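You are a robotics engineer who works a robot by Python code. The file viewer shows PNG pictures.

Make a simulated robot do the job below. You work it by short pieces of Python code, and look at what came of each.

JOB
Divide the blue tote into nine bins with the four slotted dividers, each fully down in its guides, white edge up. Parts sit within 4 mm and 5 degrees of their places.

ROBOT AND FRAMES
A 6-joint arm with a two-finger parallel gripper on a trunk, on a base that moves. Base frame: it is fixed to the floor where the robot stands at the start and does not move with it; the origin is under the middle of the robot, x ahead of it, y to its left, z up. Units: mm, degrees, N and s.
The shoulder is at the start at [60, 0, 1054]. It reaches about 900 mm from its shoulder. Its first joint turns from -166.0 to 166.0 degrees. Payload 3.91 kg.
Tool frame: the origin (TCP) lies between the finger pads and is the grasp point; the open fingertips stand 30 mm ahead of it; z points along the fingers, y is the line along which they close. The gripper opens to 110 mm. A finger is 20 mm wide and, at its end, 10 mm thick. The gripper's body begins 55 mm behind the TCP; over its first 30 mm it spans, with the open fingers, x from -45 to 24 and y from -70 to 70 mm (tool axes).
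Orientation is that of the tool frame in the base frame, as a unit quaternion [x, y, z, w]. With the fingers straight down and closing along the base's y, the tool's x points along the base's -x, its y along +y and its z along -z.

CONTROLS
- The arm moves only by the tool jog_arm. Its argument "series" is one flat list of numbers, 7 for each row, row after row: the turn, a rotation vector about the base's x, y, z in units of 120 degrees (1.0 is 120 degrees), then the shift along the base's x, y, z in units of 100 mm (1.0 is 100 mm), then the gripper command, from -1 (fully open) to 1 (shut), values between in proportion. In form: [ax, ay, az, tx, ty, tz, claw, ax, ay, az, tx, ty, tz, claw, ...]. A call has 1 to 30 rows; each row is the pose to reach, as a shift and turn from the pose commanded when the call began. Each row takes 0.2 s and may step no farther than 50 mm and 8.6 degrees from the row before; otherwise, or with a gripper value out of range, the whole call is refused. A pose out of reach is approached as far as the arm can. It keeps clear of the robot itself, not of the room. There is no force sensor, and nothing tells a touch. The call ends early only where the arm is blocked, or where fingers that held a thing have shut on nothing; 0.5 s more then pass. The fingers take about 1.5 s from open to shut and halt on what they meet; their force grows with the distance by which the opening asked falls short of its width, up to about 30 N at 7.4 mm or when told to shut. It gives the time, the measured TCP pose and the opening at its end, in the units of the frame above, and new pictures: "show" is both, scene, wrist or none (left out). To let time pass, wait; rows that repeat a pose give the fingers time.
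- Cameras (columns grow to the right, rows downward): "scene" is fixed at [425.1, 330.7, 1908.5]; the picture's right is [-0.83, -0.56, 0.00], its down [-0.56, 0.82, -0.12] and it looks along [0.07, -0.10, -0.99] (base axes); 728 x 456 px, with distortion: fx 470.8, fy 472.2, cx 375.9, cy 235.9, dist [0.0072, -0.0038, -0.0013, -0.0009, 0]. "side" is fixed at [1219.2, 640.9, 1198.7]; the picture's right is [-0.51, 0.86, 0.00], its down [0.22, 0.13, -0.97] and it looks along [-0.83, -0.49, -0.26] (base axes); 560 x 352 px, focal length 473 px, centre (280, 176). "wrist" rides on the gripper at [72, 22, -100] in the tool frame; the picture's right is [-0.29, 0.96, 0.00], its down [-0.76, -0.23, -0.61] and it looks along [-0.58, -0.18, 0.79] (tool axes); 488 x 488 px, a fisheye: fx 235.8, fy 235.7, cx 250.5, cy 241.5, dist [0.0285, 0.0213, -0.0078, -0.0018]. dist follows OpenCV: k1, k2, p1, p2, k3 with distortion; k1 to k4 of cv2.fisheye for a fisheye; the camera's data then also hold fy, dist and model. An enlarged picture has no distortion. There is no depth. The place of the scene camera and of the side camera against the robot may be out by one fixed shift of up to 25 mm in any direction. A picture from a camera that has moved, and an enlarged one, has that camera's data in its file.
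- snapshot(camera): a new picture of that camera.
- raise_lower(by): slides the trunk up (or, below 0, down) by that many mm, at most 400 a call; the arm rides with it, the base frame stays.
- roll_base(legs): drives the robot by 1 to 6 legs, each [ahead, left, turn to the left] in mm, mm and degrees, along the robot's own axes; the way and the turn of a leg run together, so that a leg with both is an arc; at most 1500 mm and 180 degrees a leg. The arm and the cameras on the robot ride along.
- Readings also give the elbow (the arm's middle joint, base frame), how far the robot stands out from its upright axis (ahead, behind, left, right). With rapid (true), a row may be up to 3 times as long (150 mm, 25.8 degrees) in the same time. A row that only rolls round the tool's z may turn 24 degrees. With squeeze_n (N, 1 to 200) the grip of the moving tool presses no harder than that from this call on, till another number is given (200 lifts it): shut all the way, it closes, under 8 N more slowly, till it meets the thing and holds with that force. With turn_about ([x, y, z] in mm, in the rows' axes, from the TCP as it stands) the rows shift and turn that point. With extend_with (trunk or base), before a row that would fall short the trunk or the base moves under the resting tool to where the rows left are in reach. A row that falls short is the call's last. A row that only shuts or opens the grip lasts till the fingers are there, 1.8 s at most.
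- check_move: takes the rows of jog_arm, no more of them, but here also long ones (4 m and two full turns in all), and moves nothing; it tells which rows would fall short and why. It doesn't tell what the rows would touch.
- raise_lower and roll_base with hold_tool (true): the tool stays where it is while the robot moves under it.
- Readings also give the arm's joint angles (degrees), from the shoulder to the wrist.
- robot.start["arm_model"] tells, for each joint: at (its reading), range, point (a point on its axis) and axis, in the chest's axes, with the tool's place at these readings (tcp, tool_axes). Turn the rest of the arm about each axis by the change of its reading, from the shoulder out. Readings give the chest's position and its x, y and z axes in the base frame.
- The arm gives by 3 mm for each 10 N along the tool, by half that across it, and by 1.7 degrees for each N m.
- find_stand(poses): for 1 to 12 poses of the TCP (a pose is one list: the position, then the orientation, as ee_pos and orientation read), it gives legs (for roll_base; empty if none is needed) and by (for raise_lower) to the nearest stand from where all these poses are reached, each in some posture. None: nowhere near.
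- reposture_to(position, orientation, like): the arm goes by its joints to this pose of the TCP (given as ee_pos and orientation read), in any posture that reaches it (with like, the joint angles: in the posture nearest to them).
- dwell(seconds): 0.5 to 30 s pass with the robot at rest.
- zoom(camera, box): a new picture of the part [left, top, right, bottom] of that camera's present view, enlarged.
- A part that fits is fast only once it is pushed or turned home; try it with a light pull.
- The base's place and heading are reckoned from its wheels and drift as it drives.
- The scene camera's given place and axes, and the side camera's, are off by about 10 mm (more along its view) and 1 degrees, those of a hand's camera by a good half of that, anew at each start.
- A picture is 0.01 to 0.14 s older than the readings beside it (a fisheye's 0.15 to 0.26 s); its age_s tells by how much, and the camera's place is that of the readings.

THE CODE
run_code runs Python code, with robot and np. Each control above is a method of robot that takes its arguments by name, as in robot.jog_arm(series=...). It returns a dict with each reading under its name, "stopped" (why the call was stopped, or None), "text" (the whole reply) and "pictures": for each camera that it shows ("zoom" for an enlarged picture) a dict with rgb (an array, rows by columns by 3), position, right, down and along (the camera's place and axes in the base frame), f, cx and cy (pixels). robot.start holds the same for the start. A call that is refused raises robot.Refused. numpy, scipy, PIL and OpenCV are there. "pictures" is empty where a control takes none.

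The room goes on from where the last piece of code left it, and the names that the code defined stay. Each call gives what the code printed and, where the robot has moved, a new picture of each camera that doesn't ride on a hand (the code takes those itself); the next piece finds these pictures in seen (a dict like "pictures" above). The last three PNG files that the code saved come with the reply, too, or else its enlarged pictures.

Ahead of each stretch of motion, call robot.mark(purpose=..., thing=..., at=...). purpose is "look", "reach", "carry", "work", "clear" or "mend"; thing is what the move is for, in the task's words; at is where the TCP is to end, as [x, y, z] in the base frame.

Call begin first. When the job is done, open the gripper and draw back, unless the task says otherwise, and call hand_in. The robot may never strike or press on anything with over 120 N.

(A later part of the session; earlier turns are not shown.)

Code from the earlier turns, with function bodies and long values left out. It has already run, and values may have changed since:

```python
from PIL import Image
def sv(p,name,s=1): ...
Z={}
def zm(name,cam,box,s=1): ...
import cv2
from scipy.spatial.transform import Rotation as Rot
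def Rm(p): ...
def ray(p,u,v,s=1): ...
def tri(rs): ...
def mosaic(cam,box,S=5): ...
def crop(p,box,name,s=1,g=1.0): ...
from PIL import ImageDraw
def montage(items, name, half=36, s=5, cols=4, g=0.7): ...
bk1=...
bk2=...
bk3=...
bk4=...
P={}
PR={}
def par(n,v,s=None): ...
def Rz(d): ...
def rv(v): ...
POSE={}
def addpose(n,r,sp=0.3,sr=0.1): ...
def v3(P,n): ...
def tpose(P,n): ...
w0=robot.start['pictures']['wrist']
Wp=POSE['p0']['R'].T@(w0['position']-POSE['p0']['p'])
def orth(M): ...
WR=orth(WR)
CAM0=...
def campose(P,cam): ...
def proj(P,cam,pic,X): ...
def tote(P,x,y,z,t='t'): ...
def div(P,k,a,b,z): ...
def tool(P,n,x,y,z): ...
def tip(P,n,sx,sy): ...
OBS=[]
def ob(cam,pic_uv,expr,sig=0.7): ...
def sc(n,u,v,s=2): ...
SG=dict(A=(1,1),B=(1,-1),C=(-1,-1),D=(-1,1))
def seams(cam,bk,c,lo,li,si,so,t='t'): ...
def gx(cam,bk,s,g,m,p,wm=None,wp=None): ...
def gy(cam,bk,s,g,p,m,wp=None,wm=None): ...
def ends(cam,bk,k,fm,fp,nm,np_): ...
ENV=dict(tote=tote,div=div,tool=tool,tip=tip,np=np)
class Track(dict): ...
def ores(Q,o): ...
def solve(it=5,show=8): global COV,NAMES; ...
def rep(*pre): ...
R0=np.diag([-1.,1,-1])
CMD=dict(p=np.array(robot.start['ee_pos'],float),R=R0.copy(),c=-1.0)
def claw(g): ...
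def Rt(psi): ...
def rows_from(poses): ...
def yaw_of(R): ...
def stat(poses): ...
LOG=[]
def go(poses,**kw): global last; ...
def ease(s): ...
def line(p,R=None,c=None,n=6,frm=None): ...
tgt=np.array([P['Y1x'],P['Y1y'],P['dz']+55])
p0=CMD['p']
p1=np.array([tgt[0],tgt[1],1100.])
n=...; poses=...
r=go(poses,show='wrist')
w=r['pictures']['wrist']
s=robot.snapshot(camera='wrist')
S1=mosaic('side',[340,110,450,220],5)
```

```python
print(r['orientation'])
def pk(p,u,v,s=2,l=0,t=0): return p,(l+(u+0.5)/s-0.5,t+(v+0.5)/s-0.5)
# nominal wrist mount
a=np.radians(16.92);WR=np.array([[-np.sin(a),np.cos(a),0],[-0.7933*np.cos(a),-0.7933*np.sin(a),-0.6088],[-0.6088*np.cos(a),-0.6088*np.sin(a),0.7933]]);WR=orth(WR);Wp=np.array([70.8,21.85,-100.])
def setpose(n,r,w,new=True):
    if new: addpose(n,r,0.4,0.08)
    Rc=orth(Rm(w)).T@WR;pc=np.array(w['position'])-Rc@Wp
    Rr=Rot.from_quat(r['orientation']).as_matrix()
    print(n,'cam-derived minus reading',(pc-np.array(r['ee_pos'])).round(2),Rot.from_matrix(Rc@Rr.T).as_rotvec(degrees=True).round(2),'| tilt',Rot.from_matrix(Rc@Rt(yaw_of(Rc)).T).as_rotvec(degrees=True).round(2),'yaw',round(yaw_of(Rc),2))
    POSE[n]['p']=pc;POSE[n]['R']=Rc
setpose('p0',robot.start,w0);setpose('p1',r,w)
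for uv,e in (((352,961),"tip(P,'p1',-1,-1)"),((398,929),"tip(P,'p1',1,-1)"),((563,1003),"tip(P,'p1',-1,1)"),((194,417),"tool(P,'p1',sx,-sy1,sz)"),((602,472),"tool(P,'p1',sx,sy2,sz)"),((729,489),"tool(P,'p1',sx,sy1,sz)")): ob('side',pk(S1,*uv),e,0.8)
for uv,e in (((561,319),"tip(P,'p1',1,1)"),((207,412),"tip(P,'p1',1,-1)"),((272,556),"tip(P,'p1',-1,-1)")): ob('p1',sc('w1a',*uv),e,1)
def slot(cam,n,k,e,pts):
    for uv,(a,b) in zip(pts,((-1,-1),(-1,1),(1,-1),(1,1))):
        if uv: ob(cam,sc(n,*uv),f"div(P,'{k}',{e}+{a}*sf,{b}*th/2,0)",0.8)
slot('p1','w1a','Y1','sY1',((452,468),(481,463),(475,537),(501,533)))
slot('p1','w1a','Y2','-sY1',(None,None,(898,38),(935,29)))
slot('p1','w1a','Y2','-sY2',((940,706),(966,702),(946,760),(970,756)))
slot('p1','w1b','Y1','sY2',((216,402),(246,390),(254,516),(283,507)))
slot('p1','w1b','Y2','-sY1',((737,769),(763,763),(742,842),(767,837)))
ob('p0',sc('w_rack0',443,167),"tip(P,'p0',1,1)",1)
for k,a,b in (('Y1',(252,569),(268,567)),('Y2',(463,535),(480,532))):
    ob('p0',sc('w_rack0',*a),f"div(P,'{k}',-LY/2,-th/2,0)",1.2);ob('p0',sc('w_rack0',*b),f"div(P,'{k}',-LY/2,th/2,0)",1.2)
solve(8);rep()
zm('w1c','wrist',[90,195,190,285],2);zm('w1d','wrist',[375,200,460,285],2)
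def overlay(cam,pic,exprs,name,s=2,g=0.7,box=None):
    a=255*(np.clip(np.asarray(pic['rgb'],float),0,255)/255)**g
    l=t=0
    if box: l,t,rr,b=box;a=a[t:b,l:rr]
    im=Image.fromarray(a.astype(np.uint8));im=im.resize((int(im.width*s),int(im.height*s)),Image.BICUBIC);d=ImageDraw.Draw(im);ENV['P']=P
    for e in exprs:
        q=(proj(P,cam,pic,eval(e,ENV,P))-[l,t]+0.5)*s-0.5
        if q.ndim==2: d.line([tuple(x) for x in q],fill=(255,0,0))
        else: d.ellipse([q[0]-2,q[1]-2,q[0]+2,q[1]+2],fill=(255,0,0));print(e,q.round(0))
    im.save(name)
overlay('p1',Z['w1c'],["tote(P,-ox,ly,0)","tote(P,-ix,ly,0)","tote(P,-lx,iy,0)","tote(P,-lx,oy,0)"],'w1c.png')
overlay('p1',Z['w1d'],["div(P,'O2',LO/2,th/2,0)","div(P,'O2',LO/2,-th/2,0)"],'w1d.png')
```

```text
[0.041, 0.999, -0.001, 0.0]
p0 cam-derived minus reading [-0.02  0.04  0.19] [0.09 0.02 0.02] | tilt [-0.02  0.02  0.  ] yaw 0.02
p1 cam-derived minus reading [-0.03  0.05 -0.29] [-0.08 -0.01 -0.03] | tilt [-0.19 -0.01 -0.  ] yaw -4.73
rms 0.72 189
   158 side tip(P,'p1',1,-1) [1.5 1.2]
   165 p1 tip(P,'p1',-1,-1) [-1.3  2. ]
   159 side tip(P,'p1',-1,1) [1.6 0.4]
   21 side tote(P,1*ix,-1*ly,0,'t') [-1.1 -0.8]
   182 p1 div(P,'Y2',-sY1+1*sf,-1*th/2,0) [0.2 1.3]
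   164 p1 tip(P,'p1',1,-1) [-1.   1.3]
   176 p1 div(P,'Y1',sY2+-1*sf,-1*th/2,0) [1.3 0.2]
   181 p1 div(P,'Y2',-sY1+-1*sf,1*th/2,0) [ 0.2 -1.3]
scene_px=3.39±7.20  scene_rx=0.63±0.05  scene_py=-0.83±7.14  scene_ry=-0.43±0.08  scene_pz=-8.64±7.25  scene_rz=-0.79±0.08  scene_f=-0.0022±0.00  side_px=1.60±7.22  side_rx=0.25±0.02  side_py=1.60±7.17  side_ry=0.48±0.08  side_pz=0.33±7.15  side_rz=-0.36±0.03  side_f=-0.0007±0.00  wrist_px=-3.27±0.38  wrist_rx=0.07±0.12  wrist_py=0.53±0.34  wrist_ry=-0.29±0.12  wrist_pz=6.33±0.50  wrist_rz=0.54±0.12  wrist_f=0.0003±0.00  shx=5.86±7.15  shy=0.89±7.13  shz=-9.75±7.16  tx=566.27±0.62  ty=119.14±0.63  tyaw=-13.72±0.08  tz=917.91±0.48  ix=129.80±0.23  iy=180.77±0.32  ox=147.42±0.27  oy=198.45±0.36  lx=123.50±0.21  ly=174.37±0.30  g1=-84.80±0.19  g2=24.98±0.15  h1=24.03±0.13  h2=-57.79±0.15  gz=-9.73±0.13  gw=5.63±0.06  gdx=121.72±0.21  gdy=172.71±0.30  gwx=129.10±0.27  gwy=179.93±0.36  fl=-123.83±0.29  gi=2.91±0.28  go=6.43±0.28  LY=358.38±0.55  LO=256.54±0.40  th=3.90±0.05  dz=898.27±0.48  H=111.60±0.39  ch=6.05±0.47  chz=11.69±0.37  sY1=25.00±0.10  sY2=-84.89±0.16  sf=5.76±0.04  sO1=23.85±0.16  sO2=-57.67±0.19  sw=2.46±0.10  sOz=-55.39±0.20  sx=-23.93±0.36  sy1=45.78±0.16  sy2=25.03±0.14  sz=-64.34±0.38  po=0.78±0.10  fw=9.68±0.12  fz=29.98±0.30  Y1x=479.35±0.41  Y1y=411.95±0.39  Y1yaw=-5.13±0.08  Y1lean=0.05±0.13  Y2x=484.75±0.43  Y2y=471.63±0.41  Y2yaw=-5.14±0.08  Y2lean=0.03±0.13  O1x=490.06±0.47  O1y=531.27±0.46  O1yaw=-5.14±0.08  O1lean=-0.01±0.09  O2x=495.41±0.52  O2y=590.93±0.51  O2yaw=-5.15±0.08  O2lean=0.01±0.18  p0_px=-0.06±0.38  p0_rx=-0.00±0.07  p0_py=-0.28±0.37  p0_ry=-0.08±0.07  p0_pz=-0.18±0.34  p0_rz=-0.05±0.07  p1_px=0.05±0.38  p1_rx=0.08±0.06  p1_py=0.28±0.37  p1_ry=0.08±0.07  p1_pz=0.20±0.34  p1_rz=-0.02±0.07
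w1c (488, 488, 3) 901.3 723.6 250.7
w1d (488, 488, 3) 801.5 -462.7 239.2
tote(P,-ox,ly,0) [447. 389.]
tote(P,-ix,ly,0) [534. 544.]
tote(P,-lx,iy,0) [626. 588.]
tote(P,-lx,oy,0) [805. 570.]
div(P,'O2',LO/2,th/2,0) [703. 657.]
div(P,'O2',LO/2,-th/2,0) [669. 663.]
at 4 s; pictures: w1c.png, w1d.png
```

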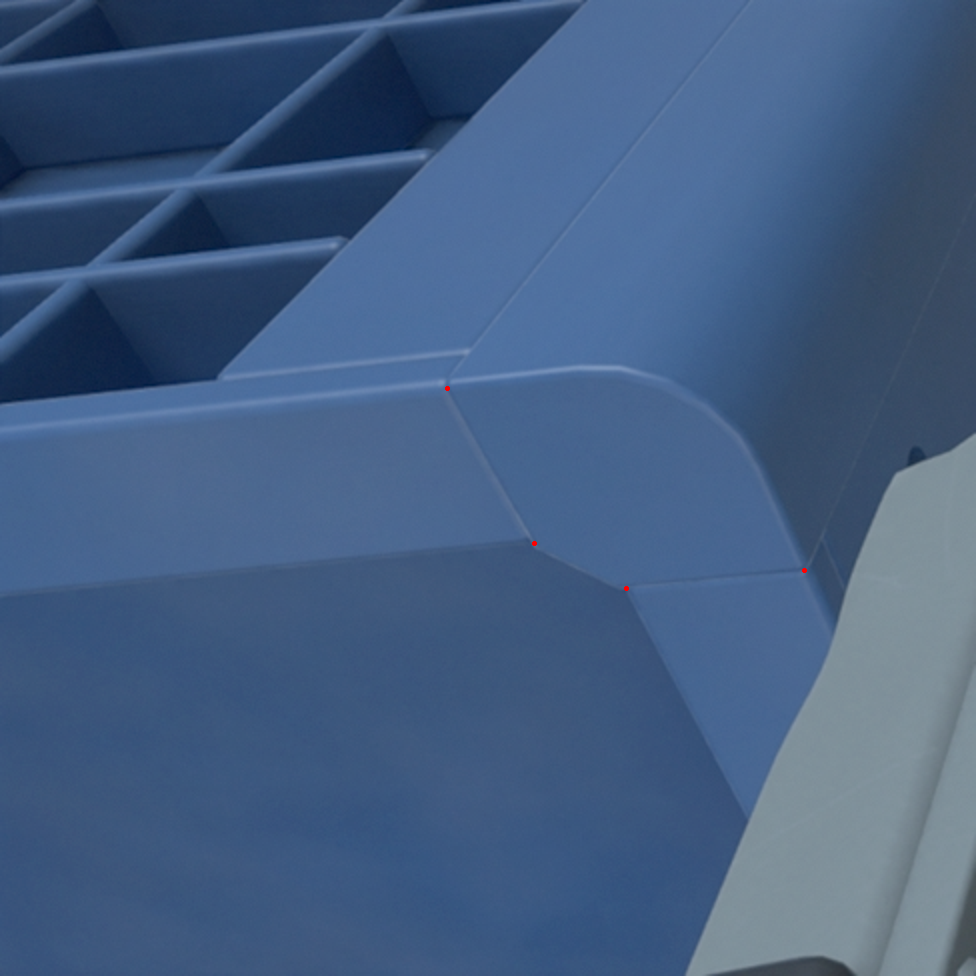

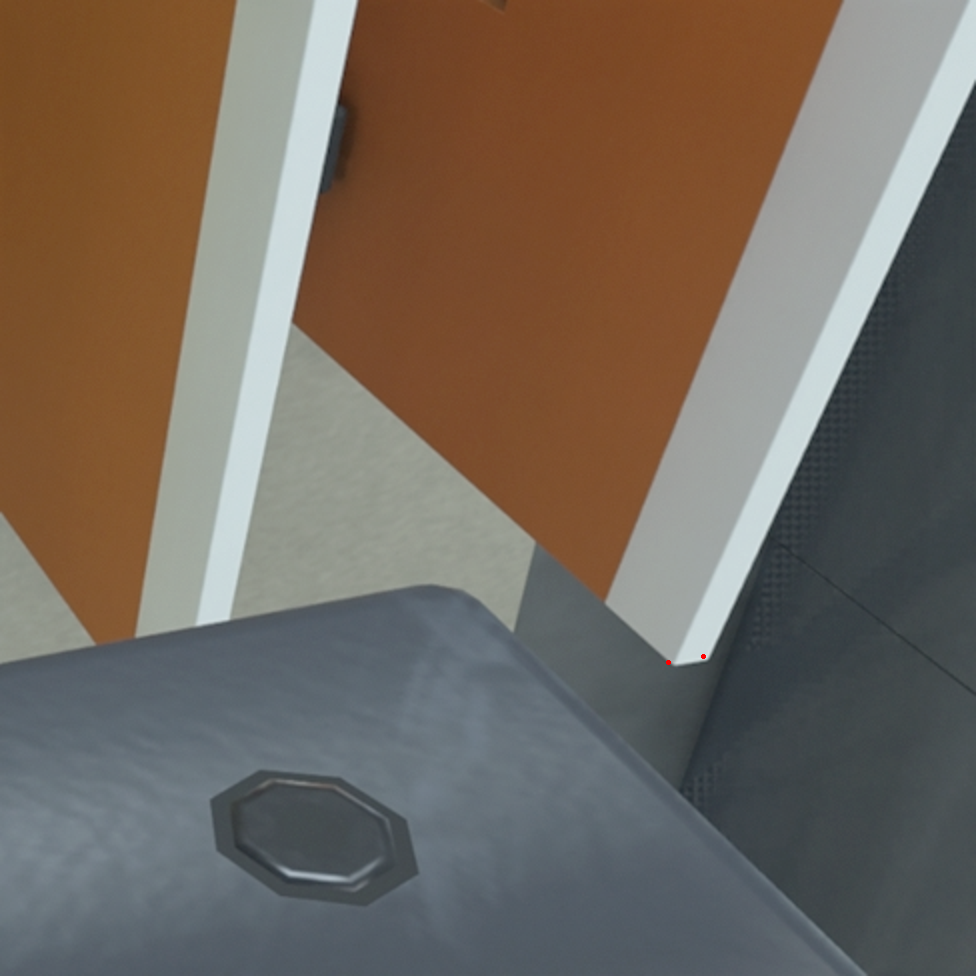

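```python
ob('p1',sc('w1d',674,665),"div(P,'O2',LO/2,-th/2,0)",1.5);ob('p1',sc('w1d',708,660),"div(P,'O2',LO/2,th/2,0)",1.5)
for uv,e in (((446,388),"tote(P,-ox,ly,0)"),((533,543),"tote(P,-ix,ly,0)"),((626,588),"tote(P,-lx,iy,0)"),((806,568),"tote(P,-lx,oy,0)")): ob('p1',sc('w1c',*uv),e,1.5)
solve(5,2);rep('Y1','dz','t')
def meas(r=None):
    r=r or last
    w=r['pictures'].get('wrist') or robot.snapshot(camera='wrist')['pictures']['wrist']
    Rc=orth(Rm(w)).T@WR;pc=np.array(w['position'])-Rc@Wp
    return pc,Rc
def aim(p,R,cur):
    # command that should bring the actual pose (cur) to p,R
    return CMD['p']+(np.array(p)-cur[0]),R@cur[1].T@CMD['R']
def perr(cur,p,R): return (cur[0]-p).round(2),Rot.from_matrix(cur[1]@R.T).as_rotvec(degrees=True).round(2)
GD=10
gp=np.array([P['Y1x'],P['Y1y'],P['dz']-GD]);gR=Rt(P['Y1yaw'])
p,R=aim(gp,gR,tpose(P,'p1'))
r=go(line(p,R,n=6),show='wrist')
e=perr(meas(),gp,gR);print(e)
if np.abs(e[0]).max()<1.5 and np.abs(e[1]).max()<0.6:
    r=go([(CMD['p'],CMD['R'],1.0)],show='wrist');print(perr(meas(),gp,gR))
sv(r['pictures']['wrist'],'w.png',2)
```

```text
rms 0.71 195
   158 side tip(P,'p1',1,-1) [1.6 1.2]
   165 p1 tip(P,'p1',-1,-1) [-1.4  1.9]
tx=566.22±0.61  ty=119.12±0.63  tyaw=-13.71±0.08  tz=917.92±0.48  th=3.89±0.05  dz=898.26±0.48  Y1x=479.31±0.41  Y1y=411.91±0.39  Y1yaw=-5.13±0.08  Y1lean=0.04±0.13
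rows,step,turn (6, np.float64(16.8), np.float64(0.1))
stopped None t 5.8 pos [479.2, 412.0, 886.6] err [-0.59 -2.63 -0.03] rot err [-0.01  0.31  0.22] gap 36.5 j [-44.3, 59.2, 0.0, 56.6, 0.3, 64.0, 49.5] chest [1.8, 1.7, 1053.4]
(array([ 0.86, -0.49, -0.56]), array([ 0.19,  0.26, -0.1 ]))
rows,step,turn (1, np.float64(0.0), np.float64(0.0))
stopped None t 6.8 pos [479.2, 412.4, 886.9] err [-0.59 -2.23  0.27] rot err [-0.13  0.31  0.22] gap 3.2 j [-44.4, 59.3, 0.0, 56.5, 0.3, 64.2, 49.6] chest [1.7, 1.7, 1053.4]
(array([ 0.85, -0.16, -0.35]), array([ 0.14,  0.26, -0.09]))
at 7 s; pictures: scene, side, w.png
```

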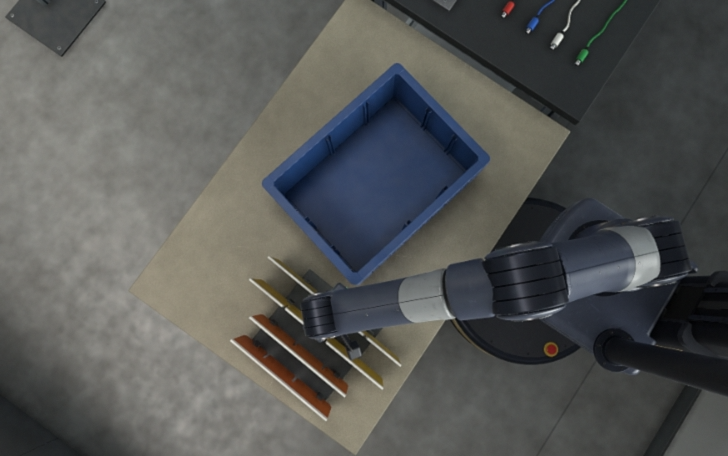

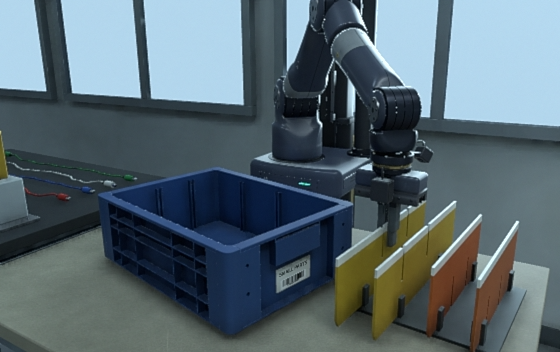

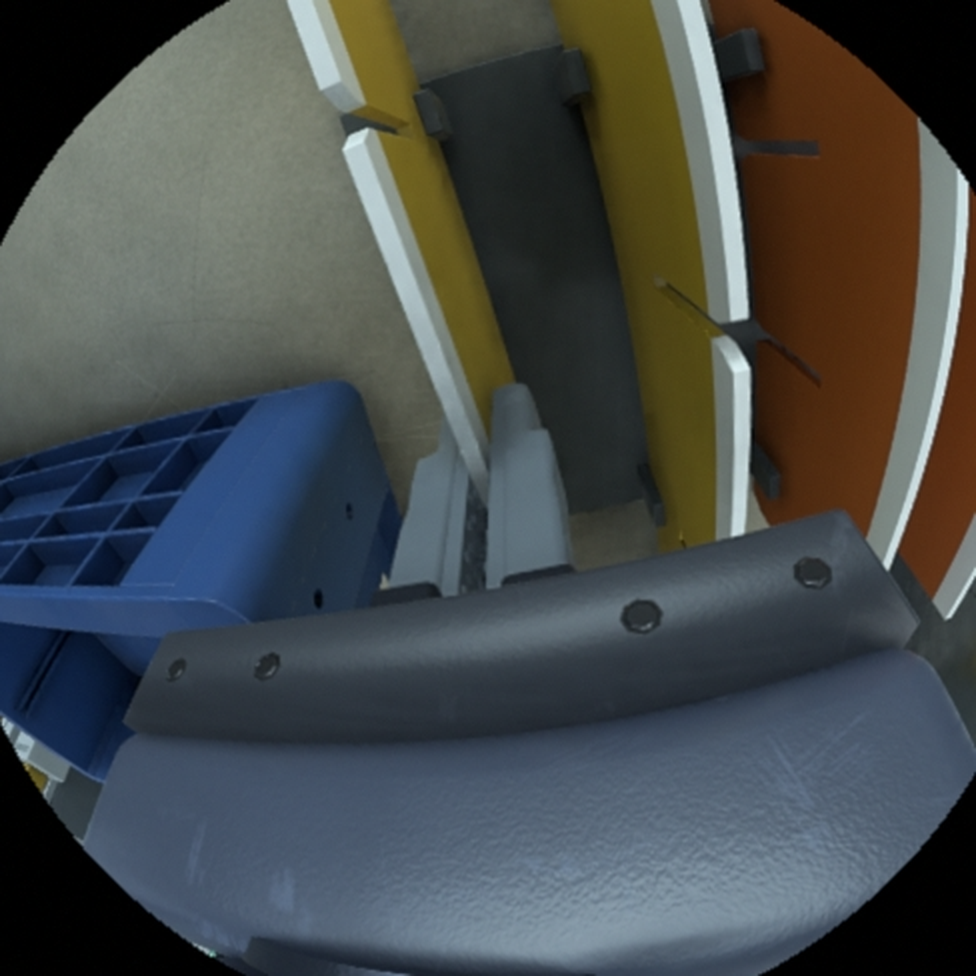

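```python
def rawproj(cam,X):
    p,R,k=campose(P,cam);c=R@(X-p)
    if cam in CAM0:
        b=robot.start['pictures'][cam];return np.array([b['cx']+b['f']*c[0]/c[2],b['cy']+b.get('fy',b['f'])*c[1]/c[2]])
    b=robot.start['pictures']['wrist'];rr=np.hypot(c[0],c[1]);th=np.arctan2(rr,c[2]);k=b['dist']
    td=th*(1+k[0]*th**2+k[1]*th**4+k[2]*th**6+k[3]*th**8)
    return np.array([b['cx']+b['f']*td*c[0]/rr,b['cy']+b['fy']*td*c[1]/rr])
def ev(e):
    ENV['P']=P;return eval(e,ENV,P)
def look(items,name='a.png',T=360,cols=4,g=0.7):
    # items: (cam,[exprs],field in mm). patches centred on predictions
    global LK
    LK=[];out=Image.new('RGB',(cols*T,((len(items)+cols-1)//cols)*T))
    for i,(cam,es,fov) in enumerate(items):
        X=np.mean([np.atleast_2d(ev(e)).mean(0) for e in es],0);cn=cam if cam in CAM0 else 'wrist'
        b=robot.start['pictures'][cn];H,W=b['rgb'].shape[:2]
        u,v=rawproj(cam,X);p,R,k=campose(P,cam);c=R@(X-p)
        h=max(0.75*fov*b['f']/np.linalg.norm(c),H/12)
        box=[max(0,u-h),max(0,v-h),min(W,u+h),min(H,v+h)]
        ox,oy=(i%cols)*T,(i//cols)*T
        try: z=robot.zoom(camera=cn,box=[float(x) for x in box])['pictures']['zoom']
        except Exception as ex: print(i,'no view',box,ex);continue
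        f=T*c[2]/fov
        pic=dict(f=f,cx=T/2-f*c[0]/c[2],cy=T/2-f*c[1]/c[2]);s=f/z['f']
        M=np.array([[s,0,pic['cx']-s*z['cx']],[0,s,pic['cy']-s*z['cy']]])
        a=cv2.warpAffine(z['rgb'].astype(np.float32),M,(T,T),flags=cv2.INTER_CUBIC)
        im=Image.fromarray((255*(np.clip(a,0,255)/255)**g).astype(np.uint8));d=ImageDraw.Draw(im)
        gp_=dict(f=f,cx=pic['cx']+ox,cy=pic['cy']+oy);lab=[]
        for e in es:
            q=proj(P,cam,pic,ev(e))
            if q.ndim==2: q=q.mean(0)
            d.ellipse([q[0]-1.2,q[1]-1.2,q[0]+1.2,q[1]+1.2],fill=(255,0,0))
            print(len(LK),cam,e,(q+[ox,oy]).round().astype(int));lab.append(str(len(LK)))
            LK.append((cam,gp_,e,max(s,1)))
        d.text((4,4),cn+' '+','.join(lab),fill=(255,255,0));d.rectangle([0,0,T-1,T-1],outline=(0,0,0))
        out.paste(im,(ox,oy))
    out.save(name)
def take(d,k=0.7):
    for i,uv in d.items():
        cam,pic,e,s=LK[i];ob(cam,(pic,uv),e,max(k*s,1.5 if cam in CAM0 else 2.5))
setpose('p2',r,r['pictures']['wrist'])
for n in ('p0','p1','p2'):
    for a in 'xyz': PR[n+'_p'+a]=(0,0.7)
def addheld(h,k,n,flip=1):
    # held divider frame: a along -tool x (times flip), origin at top middle
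    p,R=tpose(P,n);o=R.T@(div(P,k,0,0,0)-p)
    Rd=rv([0,0,P[k+'yaw']]);B=R0@Rz(0 if flip==1 else 180)
    w=Rot.from_matrix(R.T@Rd@B.T).as_rotvec(degrees=True)
    HB[h]=B
    par(h+'_px',o[0],1.0);par(h+'_py',0,0.3);par(h+'_pz',o[2],1.0);par(h+'_rx',0,0.3);par(h+'_ry',w[1],0.5);par(h+'_rz',0,0.3)
    print(o.round(2),w.round(2))
HB={}
def held(P,h,n,a,b,z):
    p,R=tpose(P,n);return p+R@(v3(P,h+'_p')+rv(v3(P,h+'_r'))@HB[h]@np.array([a,b,z]))
ENV['held']=held
addheld('hA','Y1','p2')
look([('p2',["held(P,'hA','p2',sY2-sf,-th/2,0)","held(P,'hA','p2',sY2-sf,th/2,0)","held(P,'hA','p2',sY2+sf,-th/2,0)","held(P,'hA','p2',sY2+sf,th/2,0)"],30),
('p2',["div(P,'Y2',-sY1-sf,-th/2,0)","div(P,'Y2',-sY1-sf,th/2,0)","div(P,'Y2',-sY1+sf,-th/2,0)","div(P,'Y2',-sY1+sf,th/2,0)"],30),
('p2',["div(P,'O2',LO/2,-th/2,0)","div(P,'O2',LO/2,th/2,0)"],40),
('p2',["tote(P,-ox,ly,0)","tote(P,-ix,ly,0)"],40),
('side',["tool(P,'p2',sx,sy2,sz)","tool(P,'p2',sx,sy1,sz)"],40),('side',["tool(P,'p2',sx,-sy1,sz)"],40),
('side',["held(P,'hA','p2',LY/2,-th/2,0)","held(P,'hA','p2',LY/2,th/2,0)"],30),('side',["held(P,'hA','p2',-LY/2,-th/2,0)","held(P,'hA','p2',-LY/2,th/2,0)"],30),
('side',["held(P,'hA','p2',LY/2-ch,-th/2,-H)","held(P,'hA','p2',LY/2-ch,th/2,-H)"],30),
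('scene',["held(P,'hA','p2',LY/2,-th/2,0)","held(P,'hA','p2',LY/2,th/2,0)"],30),('scene',["held(P,'hA','p2',-LY/2,-th/2,0)","held(P,'hA','p2',-LY/2,th/2,0)"],30),
('p2',["div(P,'O1',sO2-sw,-th/2,sOz)","div(P,'O1',sO2+sw,-th/2,sOz)"],40)],g=0.9)
```

```text
p2 cam-derived minus reading [ 0.96 -0.65  1.02] [0.13 0.03 0.05] | tilt [ 0.15  0.26 -0.  ] yaw -5.22
[  0.91   0.1  -10.34] [ 0.12 -0.27 -0.09]
0 p2 held(P,'hA','p2',sY2-sf,-th/2,0) [119  91]
1 p2 held(P,'hA','p2',sY2-sf,th/2,0) [162  70]
2 p2 held(P,'hA','p2',sY2+sf,-th/2,0) [196 276]
3 p2 held(P,'hA','p2',sY2+sf,th/2,0) [235 260]
4 p2 div(P,'Y2',-sY1-sf,-th/2,0) [518 118]
5 p2 div(P,'Y2',-sY1-sf,th/2,0) [570 104]
6 p2 div(P,'Y2',-sY1+sf,-th/2,0) [513 249]
7 p2 div(P,'Y2',-sY1+sf,th/2,0) [561 237]
8 p2 div(P,'O2',LO/2,-th/2,0) [880 183]
9 p2 div(P,'O2',LO/2,th/2,0) [922 178]
10 p2 tote(P,-ox,ly,0) [1208  132]
11 p2 tote(P,-ix,ly,0) [1307  224]
12 side tool(P,'p2',sx,sy2,sz) [ 90 524]
13 side tool(P,'p2',sx,sy1,sz) [269 556]
14 side tool(P,'p2',sx,-sy1,sz) [539 540]
15 side held(P,'hA','p2',LY/2,-th/2,0) [879 533]
16 side held(P,'hA','p2',LY/2,th/2,0) [920 545]
17 side held(P,'hA','p2',-LY/2,-th/2,0) [1235  536]
18 side held(P,'hA','p2',-LY/2,th/2,0) [1281  544]
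19 side held(P,'hA','p2',LY/2-ch,-th/2,-H) [159 891]
20 side held(P,'hA','p2',LY/2-ch,th/2,-H) [200 906]
21 scene held(P,'hA','p2',LY/2,-th/2,0) [562 881]
22 scene held(P,'hA','p2',LY/2,th/2,0) [532 917]
23 scene held(P,'hA','p2',-LY/2,-th/2,0) [913 873]
24 scene held(P,'hA','p2',-LY/2,th/2,0) [884 911]
25 p2 div(P,'O1',sO2-sw,-th/2,sOz) [1266  869]
26 p2 div(P,'O1',sO2+sw,-th/2,sOz) [1254  929]
at 7 s; pictures: a.png
```

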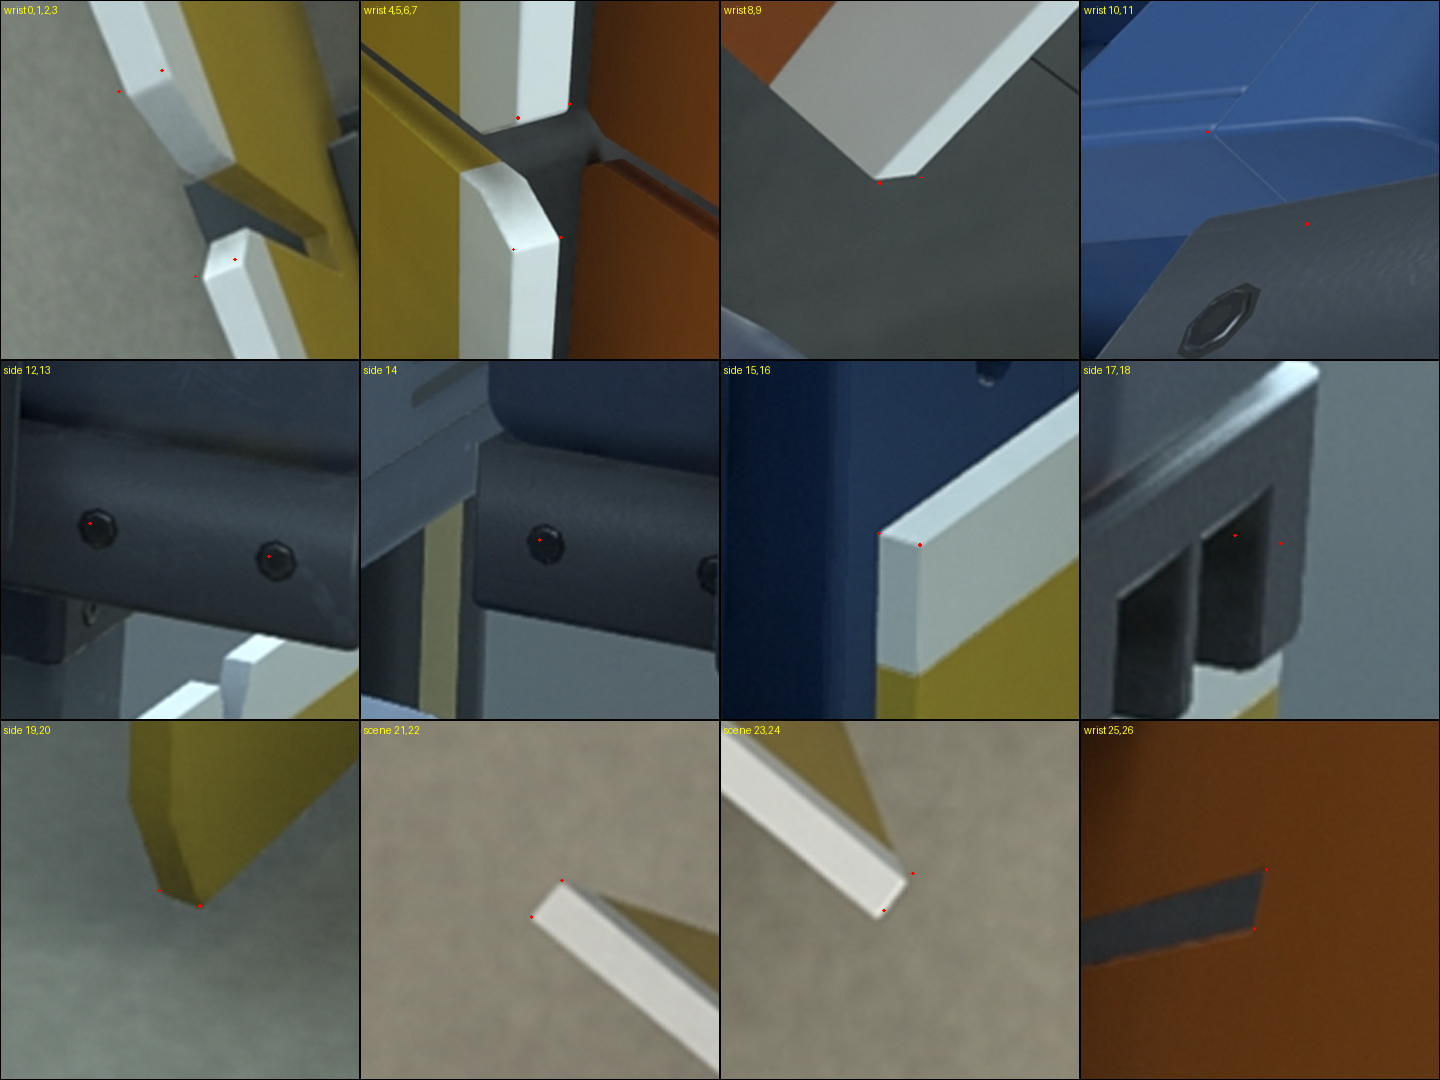

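```python
take({0:(128,97),1:(172,76),2:(203,279),3:(243,262),4:(518,124),5:(569,110),6:(512,251),7:(560,238),8:(875,180),9:(916,174),10:(1213,132),12:(97,528),13:(276,561),14:(545,543),15:(879,534),16:(919,546),19:(161,892),20:(201,908),21:(562,882),22:(532,918),23:(907,882),24:(878,920),25:(1265,869),26:(1254,930)})
solve(5,3);rep('hA','p2','p1','t')
def place_pose(h,X,Y,ztop,yaw_rel,t='t'):
    # tool pose putting held divider's top middle at tote coords
    Rd=Rz(P[t+'yaw']+yaw_rel);R=Rd@(rv(v3(P,h+'_r'))@HB[h]).T
    return tote(P,X,Y,ztop,t)-R@v3(P,h+'_p'),R
def sstep(i,a,b): return float(ease((i-a)/(b-a)))
def trap(s,a=0.3):
    s=float(np.clip(s,0,1));v=1/(1-a)
    f=lambda x: v*(x/2-a/(2*np.pi)*np.sin(np.pi*x/a))
    return f(s) if s<a else (1-f(1-s) if s>1-a else v*(s-a/2))
def carry(p,R,dyaw,ztop,up=9,a=6,b=22,d0=17,n=23,c=None,c_at=(0,1)):
    p0,Ra,c0=CMD['p'],CMD['R'],CMD['c'];c=c0 if c is None else c
    w=Rot.from_matrix(R@(Rz(dyaw)@Ra).T).as_rotvec(degrees=True);assert np.linalg.norm(w)<5,w
    out=[]
    for i in range(1,n+1):
        s=trap((i-a)/(b-a));q=p0+(p-p0)*s
        q[2]=p0[2]+(ztop-p0[2])*sstep(i,0,up)+(p[2]-ztop)*sstep(i,d0,n)
        out.append((q,rv(w*s)@Rz(dyaw*s)@Ra,c0+(c-c0)*sstep(i,*c_at)))
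    return out
tp,tR=place_pose('hA',P['h2'],0,P['H']+6,90)
p,R=aim(tp,tR,tpose(P,'p2'))
R=Rt(yaw_of(R))
poses=carry(p,R,81.4,1052,up=9,a=7,b=23,d0=18,n=24)
for q,Rq,c in poses: print(q.round(0),round(yaw_of(Rq),1),end='; ')
print(robot.check_move(series=rows_from(poses))['text'])
fin=place_pose('hA',P['h2'],0,P['H']+P['fl'],90)[0]
robot.mark(purpose='carry',thing='first long (yellow) divider',at=[float(x) for x in fin])
r=go(poses,show='wrist');setpose('p3',r,r['pictures']['wrist'])
print(perr(meas(),tp,tR))
sv(r['pictures']['wrist'],'w.png',2)
```

```text
rms 0.74 219
   158 side tip(P,'p1',1,-1) [1.6 1.2]
   159 side tip(P,'p1',-1,1) [1.6 0.5]
   165 p1 tip(P,'p1',-1,-1) [-1.   1.8]
tx=566.38±0.73  ty=119.30±0.76  tyaw=-13.69±0.10  tz=917.93±0.53  th=3.89±0.04  p1_px=0.13±0.47  p1_rx=0.06±0.06  p1_py=0.31±0.45  p1_ry=0.15±0.07  p1_pz=0.28±0.42  p1_rz=-0.01±0.06  p2_px=-0.10±0.48  p2_rx=-0.07±0.06  p2_py=0.33±0.46  p2_ry=-0.08±0.06  p2_pz=-0.09±0.46  p2_rz=-0.01±0.06  hA_px=0.74±0.19  hA_py=0.15±0.12  hA_pz=-10.24±0.41  hA_rx=-0.14±0.14  hA_ry=-0.26±0.11  hA_rz=0.10±0.10
[480. 415. 892.] -5.5; [480. 415. 906.] -5.5; [480. 415. 928.] -5.5; [480. 415. 955.] -5.5; [480. 415. 984.] -5.5; [ 480.  415. 1011.] -5.5; [ 480.  415. 1033.] -5.5; [ 480.  414. 1047.] -5.2; [ 481.  408. 1052.] -3.6; [ 482.  395. 1052.] 0.3; [ 484.  374. 1052.] 6.3; [ 487.  350. 1052.] 13.5; [ 490.  325. 1052.] 20.7; [ 492.  300. 1052.] 28.0; [ 495.  275. 1052.] 35.3; [ 498.  251. 1052.] 42.6; [ 501.  226. 1052.] 49.9; [ 503.  201. 1052.] 57.2; [ 506.  176. 1050.] 64.3; [ 508.  156. 1045.] 70.4; [ 510.  143. 1038.] 74.2; [ 510.  137. 1031.] 75.9; [ 510.  136. 1026.] 76.1; [ 510.  136. 1024.] 76.1; every row is in reach
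rows,step,turn (24, np.float64(28.7), np.float64(7.3))
stopped None t 11.9 pos [510.9, 133.5, 1024.2] err [ 0.58 -2.66  0.11] rot err [ 0.11  0.23 -0.36] gap 3.2 j [-16.4, 31.8, 0.0, 79.4, 0.1, 69.0, -59.5] chest [1.0, 0.0, 1054.2]
p3 cam-derived minus reading [-0.53 -0.79  0.87] [-0.21 -0.06  0.18] | tilt [-0.1   0.17 -0.  ] yaw 75.96
(array([-0.22, -0.9 , -0.21]), array([ 0.19,  0.25, -0.45]))
at 12 s; pictures: scene, side, w.png
```

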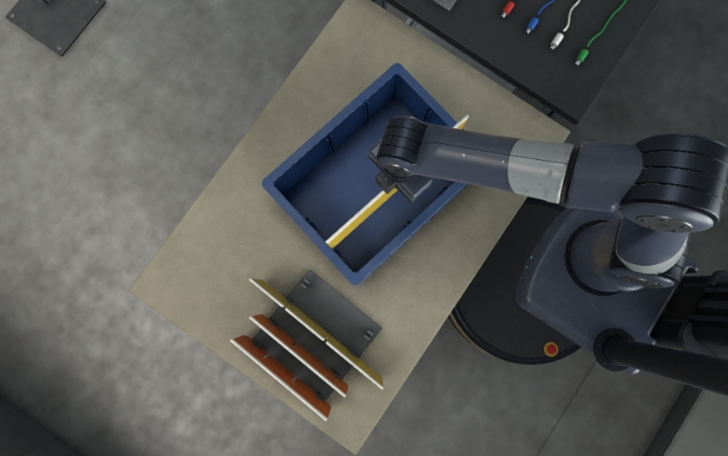

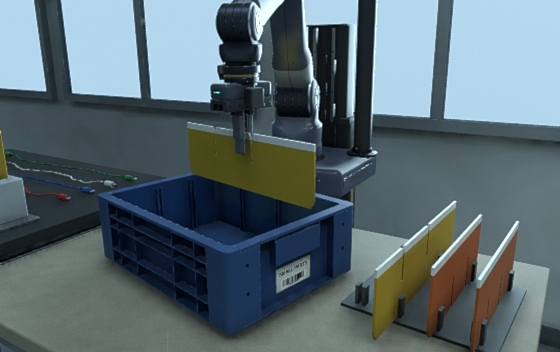

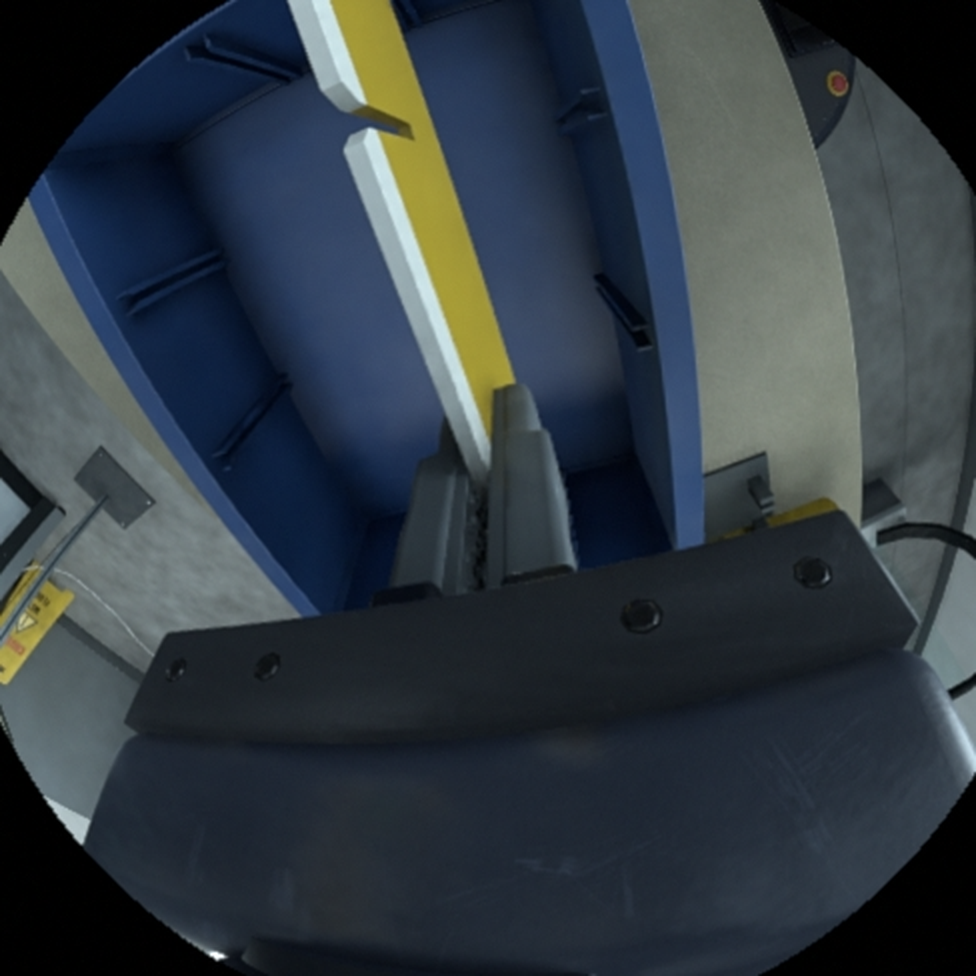

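```python
for a in 'xyz': PR['p3_p'+a]=(0,0.7)
def cloneheld(h2,h1):
    HB[h2]=HB[h1]
    for a in 'xyz': par(h2+'_p'+a,P[h1+'_p'+a],0.3);par(h2+'_r'+a,P[h1+'_r'+a],0.25)
cloneheld('hA2','hA')
def H2(h,n,a,z='0'): return [f"held(P,'{h}','{n}',{a},-th/2,{z})",f"held(P,'{h}','{n}',{a},th/2,{z})"]
def GX(s,g,t='t'): return [f"tote(P,{s}*gdx,{g}-gw,gz,'{t}')",f"tote(P,{s}*gdx,{g}+gw,gz,'{t}')"]
def GY(s,g,t='t'): return [f"tote(P,{g}-gw,{s}*gdy,gz,'{t}')",f"tote(P,{g}+gw,{s}*gdy,gz,'{t}')"]
h,n='hA2','p3'
look([(n,H2(h,n,'sY2-sf')+H2(h,n,'sY2+sf'),30),(n,GY(-1,'h1'),40),(n,GX(1,'g2'),40),(n,GX(-1,'g2'),40),
('side',H2(h,n,'LY/2'),30),('side',H2(h,n,'-LY/2'),30),('side',H2(h,n,'LY/2-ch','-H'),30),('side',H2(h,n,'-LY/2+ch','-H')[:1],30),
('scene',H2(h,n,'LY/2'),30),('scene',H2(h,n,'-LY/2'),30),('scene',H2(h,n,'LY/2-ch','-H')[1:],30),(n,GX(1,'g1'),40)],g=0.65)
```

```text
0 p3 held(P,'hA2','p3',sY2-sf,-th/2,0) [119  90]
1 p3 held(P,'hA2','p3',sY2-sf,th/2,0) [162  69]
2 p3 held(P,'hA2','p3',sY2+sf,-th/2,0) [194 274]
3 p3 held(P,'hA2','p3',sY2+sf,th/2,0) [234 258]
4 p3 tote(P,h1-gw,-1*gdy,gz,'t') [577 151]
5 p3 tote(P,h1+gw,-1*gdy,gz,'t') [498 200]
6 p3 tote(P,1*gdx,g2-gw,gz,'t') [862 139]
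7 p3 tote(P,1*gdx,g2+gw,gz,'t') [929 219]
8 p3 tote(P,-1*gdx,g2-gw,gz,'t') [1256  130]
9 p3 tote(P,-1*gdx,g2+gw,gz,'t') [1267  226]
10 side held(P,'hA2','p3',LY/2,-th/2,0) [165 543]
11 side held(P,'hA2','p3',LY/2,th/2,0) [196 536]
12 side held(P,'hA2','p3',-LY/2,-th/2,0) [520 542]
13 side held(P,'hA2','p3',-LY/2,th/2,0) [559 537]
14 side held(P,'hA2','p3',LY/2-ch,-th/2,-H) [885 546]
15 side held(P,'hA2','p3',LY/2-ch,th/2,-H) [916 534]
16 side held(P,'hA2','p3',-LY/2+ch,-th/2,-H) [1259  540]
17 scene held(P,'hA2','p3',LY/2,-th/2,0) [166 883]
18 scene held(P,'hA2','p3',LY/2,th/2,0) [197 917]
19 scene held(P,'hA2','p3',-LY/2,-th/2,0) [522 886]
20 scene held(P,'hA2','p3',-LY/2,th/2,0) [554 920]
21 scene held(P,'hA2','p3',LY/2-ch,th/2,-H) [901 900]
22 p3 tote(P,1*gdx,g1-gw,gz,'t') [1210  844]
23 p3 tote(P,1*gdx,g1+gw,gz,'t') [1300  950]
at 12 s; pictures: a.png
```

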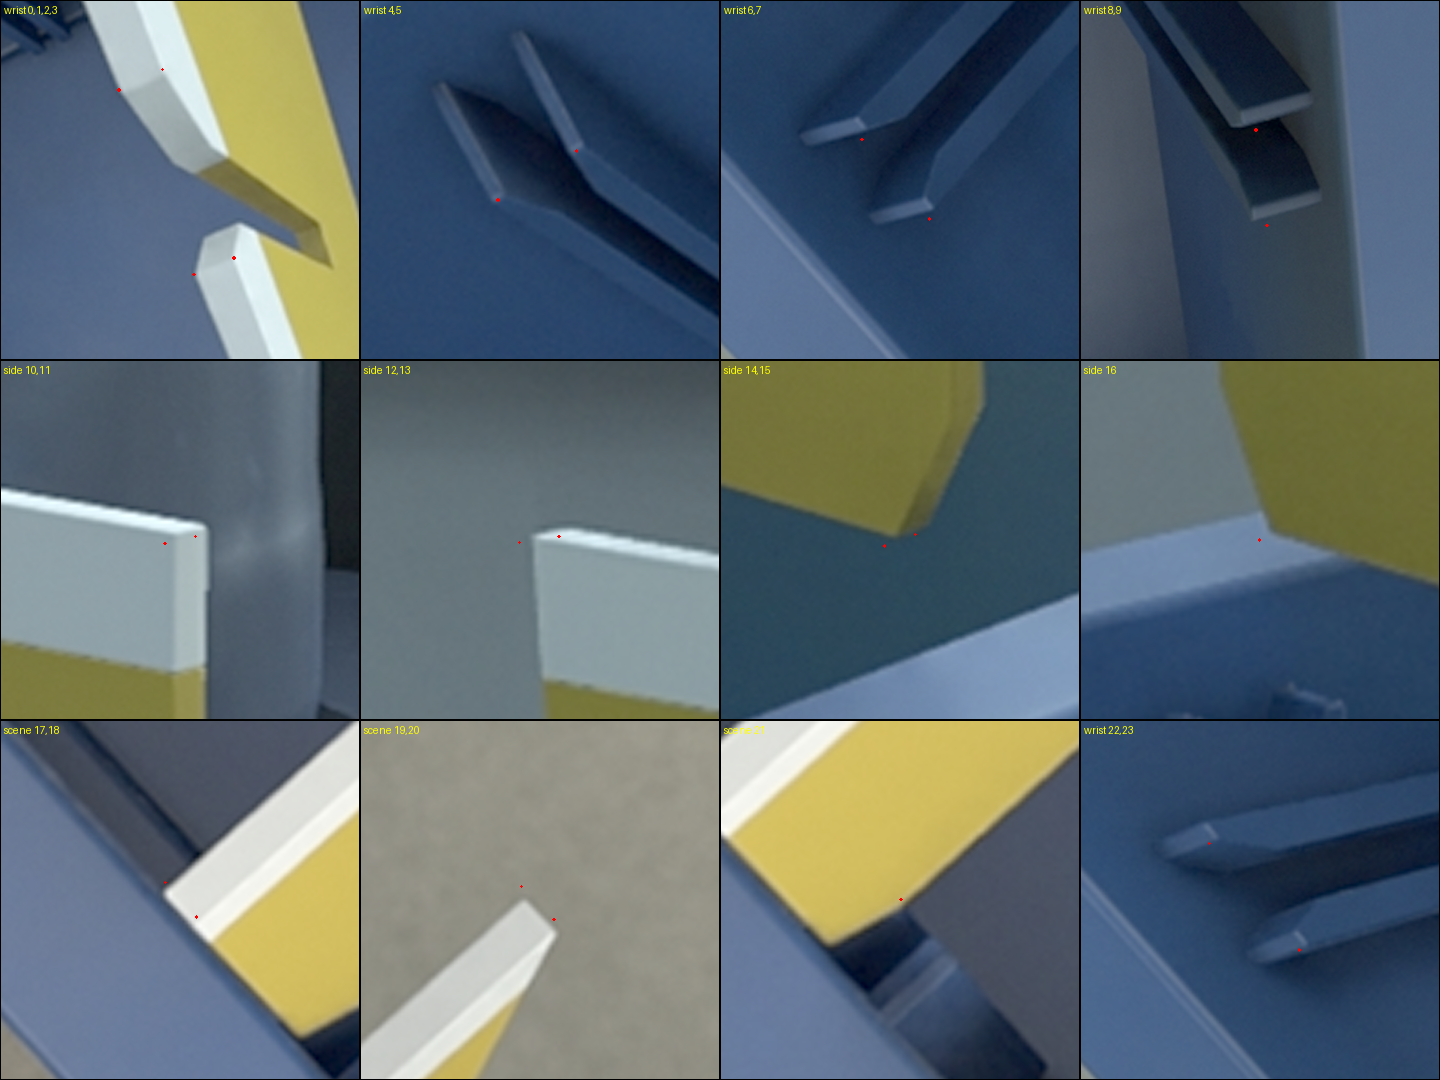

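```python
take({0:(120,91),1:(164,70),2:(195,274),3:(235,257),4:(580,149),5:(498,198),6:(862,124),7:(930,204),8:(1240,119),9:(1254,214),10:(176,534),11:(207,526),12:(533,537),13:(572,529),14:(898,537),15:(929,524),16:(1271,531),17:(163,893),18:(195,927),19:(524,900),20:(557,934),21:(902,908),22:(1211,831),23:(1300,939)})
solve(5,5);rep('hA','p3','p2','t')
def intote(h,n,L,t='t'):
    for nm,a,z in (('top+',L/2,0),('top-',-L/2,0),('bot+',L/2,-P['H']),('bot-',-L/2,-P['H'])):
        print(nm,(Rz(-P[t+'yaw'])@(held(P,h,n,a,0,z)-tote(P,0,0,0,t))).round(2),end='  ')
    print()
intote('hA2','p3',P['LY']);rep('h1','h2','gw','LY')
print('vision-reading',tpose(P,'p3')[0]-r['ee_pos'],'vision-cmd',perr(tpose(P,'p3'),CMD['p'],CMD['R']))
for n,i in (('p1',0),('p2',2)): print(n,'vision-reading',tpose(P,n)[0]-LOG[i][2]['ee_pos'],'vision-cmd',perr(tpose(P,n),LOG[i][0],LOG[i][1]))
```

```text
rms 0.75 243
   158 side tip(P,'p1',1,-1) [1.5 1.3]
   159 side tip(P,'p1',-1,1) [1.7 0.6]
   21 side tote(P,1*ix,-1*ly,0,'t') [-1.1 -0.9]
   176 p1 div(P,'Y1',sY2+-1*sf,-1*th/2,0) [1.5 0.5]
   160 side tool(P,'p1',sx,-sy1,sz) [0.8 1.3]
tx=566.83±0.53  ty=118.78±0.54  tyaw=-13.68±0.08  tz=917.85±0.44  th=3.91±0.04  p2_px=0.12±0.41  p2_rx=-0.06±0.05  p2_py=0.17±0.40  p2_ry=-0.08±0.06  p2_pz=-0.63±0.41  p2_rz=-0.02±0.05  hA_px=0.71±0.16  hA_py=0.17±0.12  hA_pz=-10.58±0.35  hA_rx=-0.14±0.10  hA_ry=-0.28±0.10  hA_rz=0.08±0.09  p3_px=-0.27±0.48  p3_rx=0.01±0.06  p3_py=0.52±0.49  p3_ry=-0.03±0.06  p3_pz=1.15±0.39  p3_rz=0.02±0.06  hA2_px=0.83±0.15  hA2_rx=-0.19±0.10  hA2_py=0.01±0.13  hA2_ry=-0.28±0.07  hA2_pz=-9.90±0.24  hA2_rz=0.15±0.09
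top+ [-56.97 179.19 118.79]  top- [ -60.08 -179.55  117.77]  bot+ [-57.57 179.51   7.05]  bot- [ -60.68 -179.22    6.03]  
h1=24.03±0.12  h2=-57.83±0.15  gw=5.65±0.05  gwx=129.25±0.27  gwy=180.09±0.35  LY=358.75±0.55
vision-reading [-0.79325978 -0.26665483  2.02814261] vision-cmd (array([-0.21, -2.92,  2.14]), array([-0.08,  0.15, -0.17]))
p1 vision-reading [ 0.34818005  0.20714344 -0.47401389] vision-cmd (array([-0.16, -2.84,  1.26]), array([-0.12,  0.14,  0.37]))
p2 vision-reading [ 1.07539829 -0.47824014  0.38821308] vision-cmd (array([ 0.48, -2.71,  0.66]), array([-0.05,  0.27,  0.25]))
at 12 s; pictures: none, as the robot has not moved
```

```python
tp,tR=place_pose('hA2',P['h2'],0,P['H']-8,90)
p,R=aim(tp,tR,tpose(P,'p3'))
r=go(line(p,R,n=4),show='wrist')
def newpose(n):
    setpose(n,last,last['pictures']['wrist'])
    for a in 'xyz': PR[n+'_p'+a]=(0,0.8)
newpose('p4');print(perr(meas(),tp,tR))
h,n='hA2','p4'
look([(n,H2(h,n,'sY2-sf')+H2(h,n,'sY2+sf'),30),(n,GY(-1,'h1'),40),(n,GX(1,'g2'),40),(n,GX(-1,'g2'),40),
('side',H2(h,n,'LY/2'),30),('side',H2(h,n,'-LY/2'),30),
('scene',H2(h,n,'LY/2'),30),('scene',H2(h,n,'-LY/2'),30)],g=0.65)
```

```text
rows,step,turn (4, np.float64(5.1), np.float64(0.2))
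stopped None t 13.0 pos [510.7, 134.9, 1011.1] err [-0.37 -1.23  1.55] rot err [ 0.01 -0.2  -0.29] gap 3.2 j [-16.6, 32.7, 0.0, 80.7, -0.3, 66.2, -59.6] chest [1.0, 0.0, 1054.2]
p4 cam-derived minus reading [ 0.1  -1.7  -0.77] [-0.15  0.11  0.14] | tilt [-0.37 -0.35  0.  ] yaw 76.49
(array([-0.06, -0.01, -1.36]), array([-0.05, -0.23,  0.02]))
0 p4 held(P,'hA2','p4',sY2-sf,-th/2,0) [119  91]
1 p4 held(P,'hA2','p4',sY2-sf,th/2,0) [163  70]
2 p4 held(P,'hA2','p4',sY2+sf,-th/2,0) [194 275]
3 p4 held(P,'hA2','p4',sY2+sf,th/2,0) [234 259]
4 p4 tote(P,h1-gw,-1*gdy,gz,'t') [578 153]
5 p4 tote(P,h1+gw,-1*gdy,gz,'t') [500 203]
6 p4 tote(P,1*gdx,g2-gw,gz,'t') [863 140]
7 p4 tote(P,1*gdx,g2+gw,gz,'t') [932 219]
8 p4 tote(P,-1*gdx,g2-gw,gz,'t') [1256  131]
9 p4 tote(P,-1*gdx,g2+gw,gz,'t') [1265  226]
10 side held(P,'hA2','p4',LY/2,-th/2,0) [165 544]
11 side held(P,'hA2','p4',LY/2,th/2,0) [195 536]
12 side held(P,'hA2','p4',-LY/2,-th/2,0) [520 543]
13 side held(P,'hA2','p4',-LY/2,th/2,0) [559 537]
14 scene held(P,'hA2','p4',LY/2,-th/2,0) [885 523]
15 scene held(P,'hA2','p4',LY/2,th/2,0) [916 557]
16 scene held(P,'hA2','p4',-LY/2,-th/2,0) [1243  524]
17 scene held(P,'hA2','p4',-LY/2,th/2,0) [1275  558]
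at 13 s; pictures: scene, side, a.png
```

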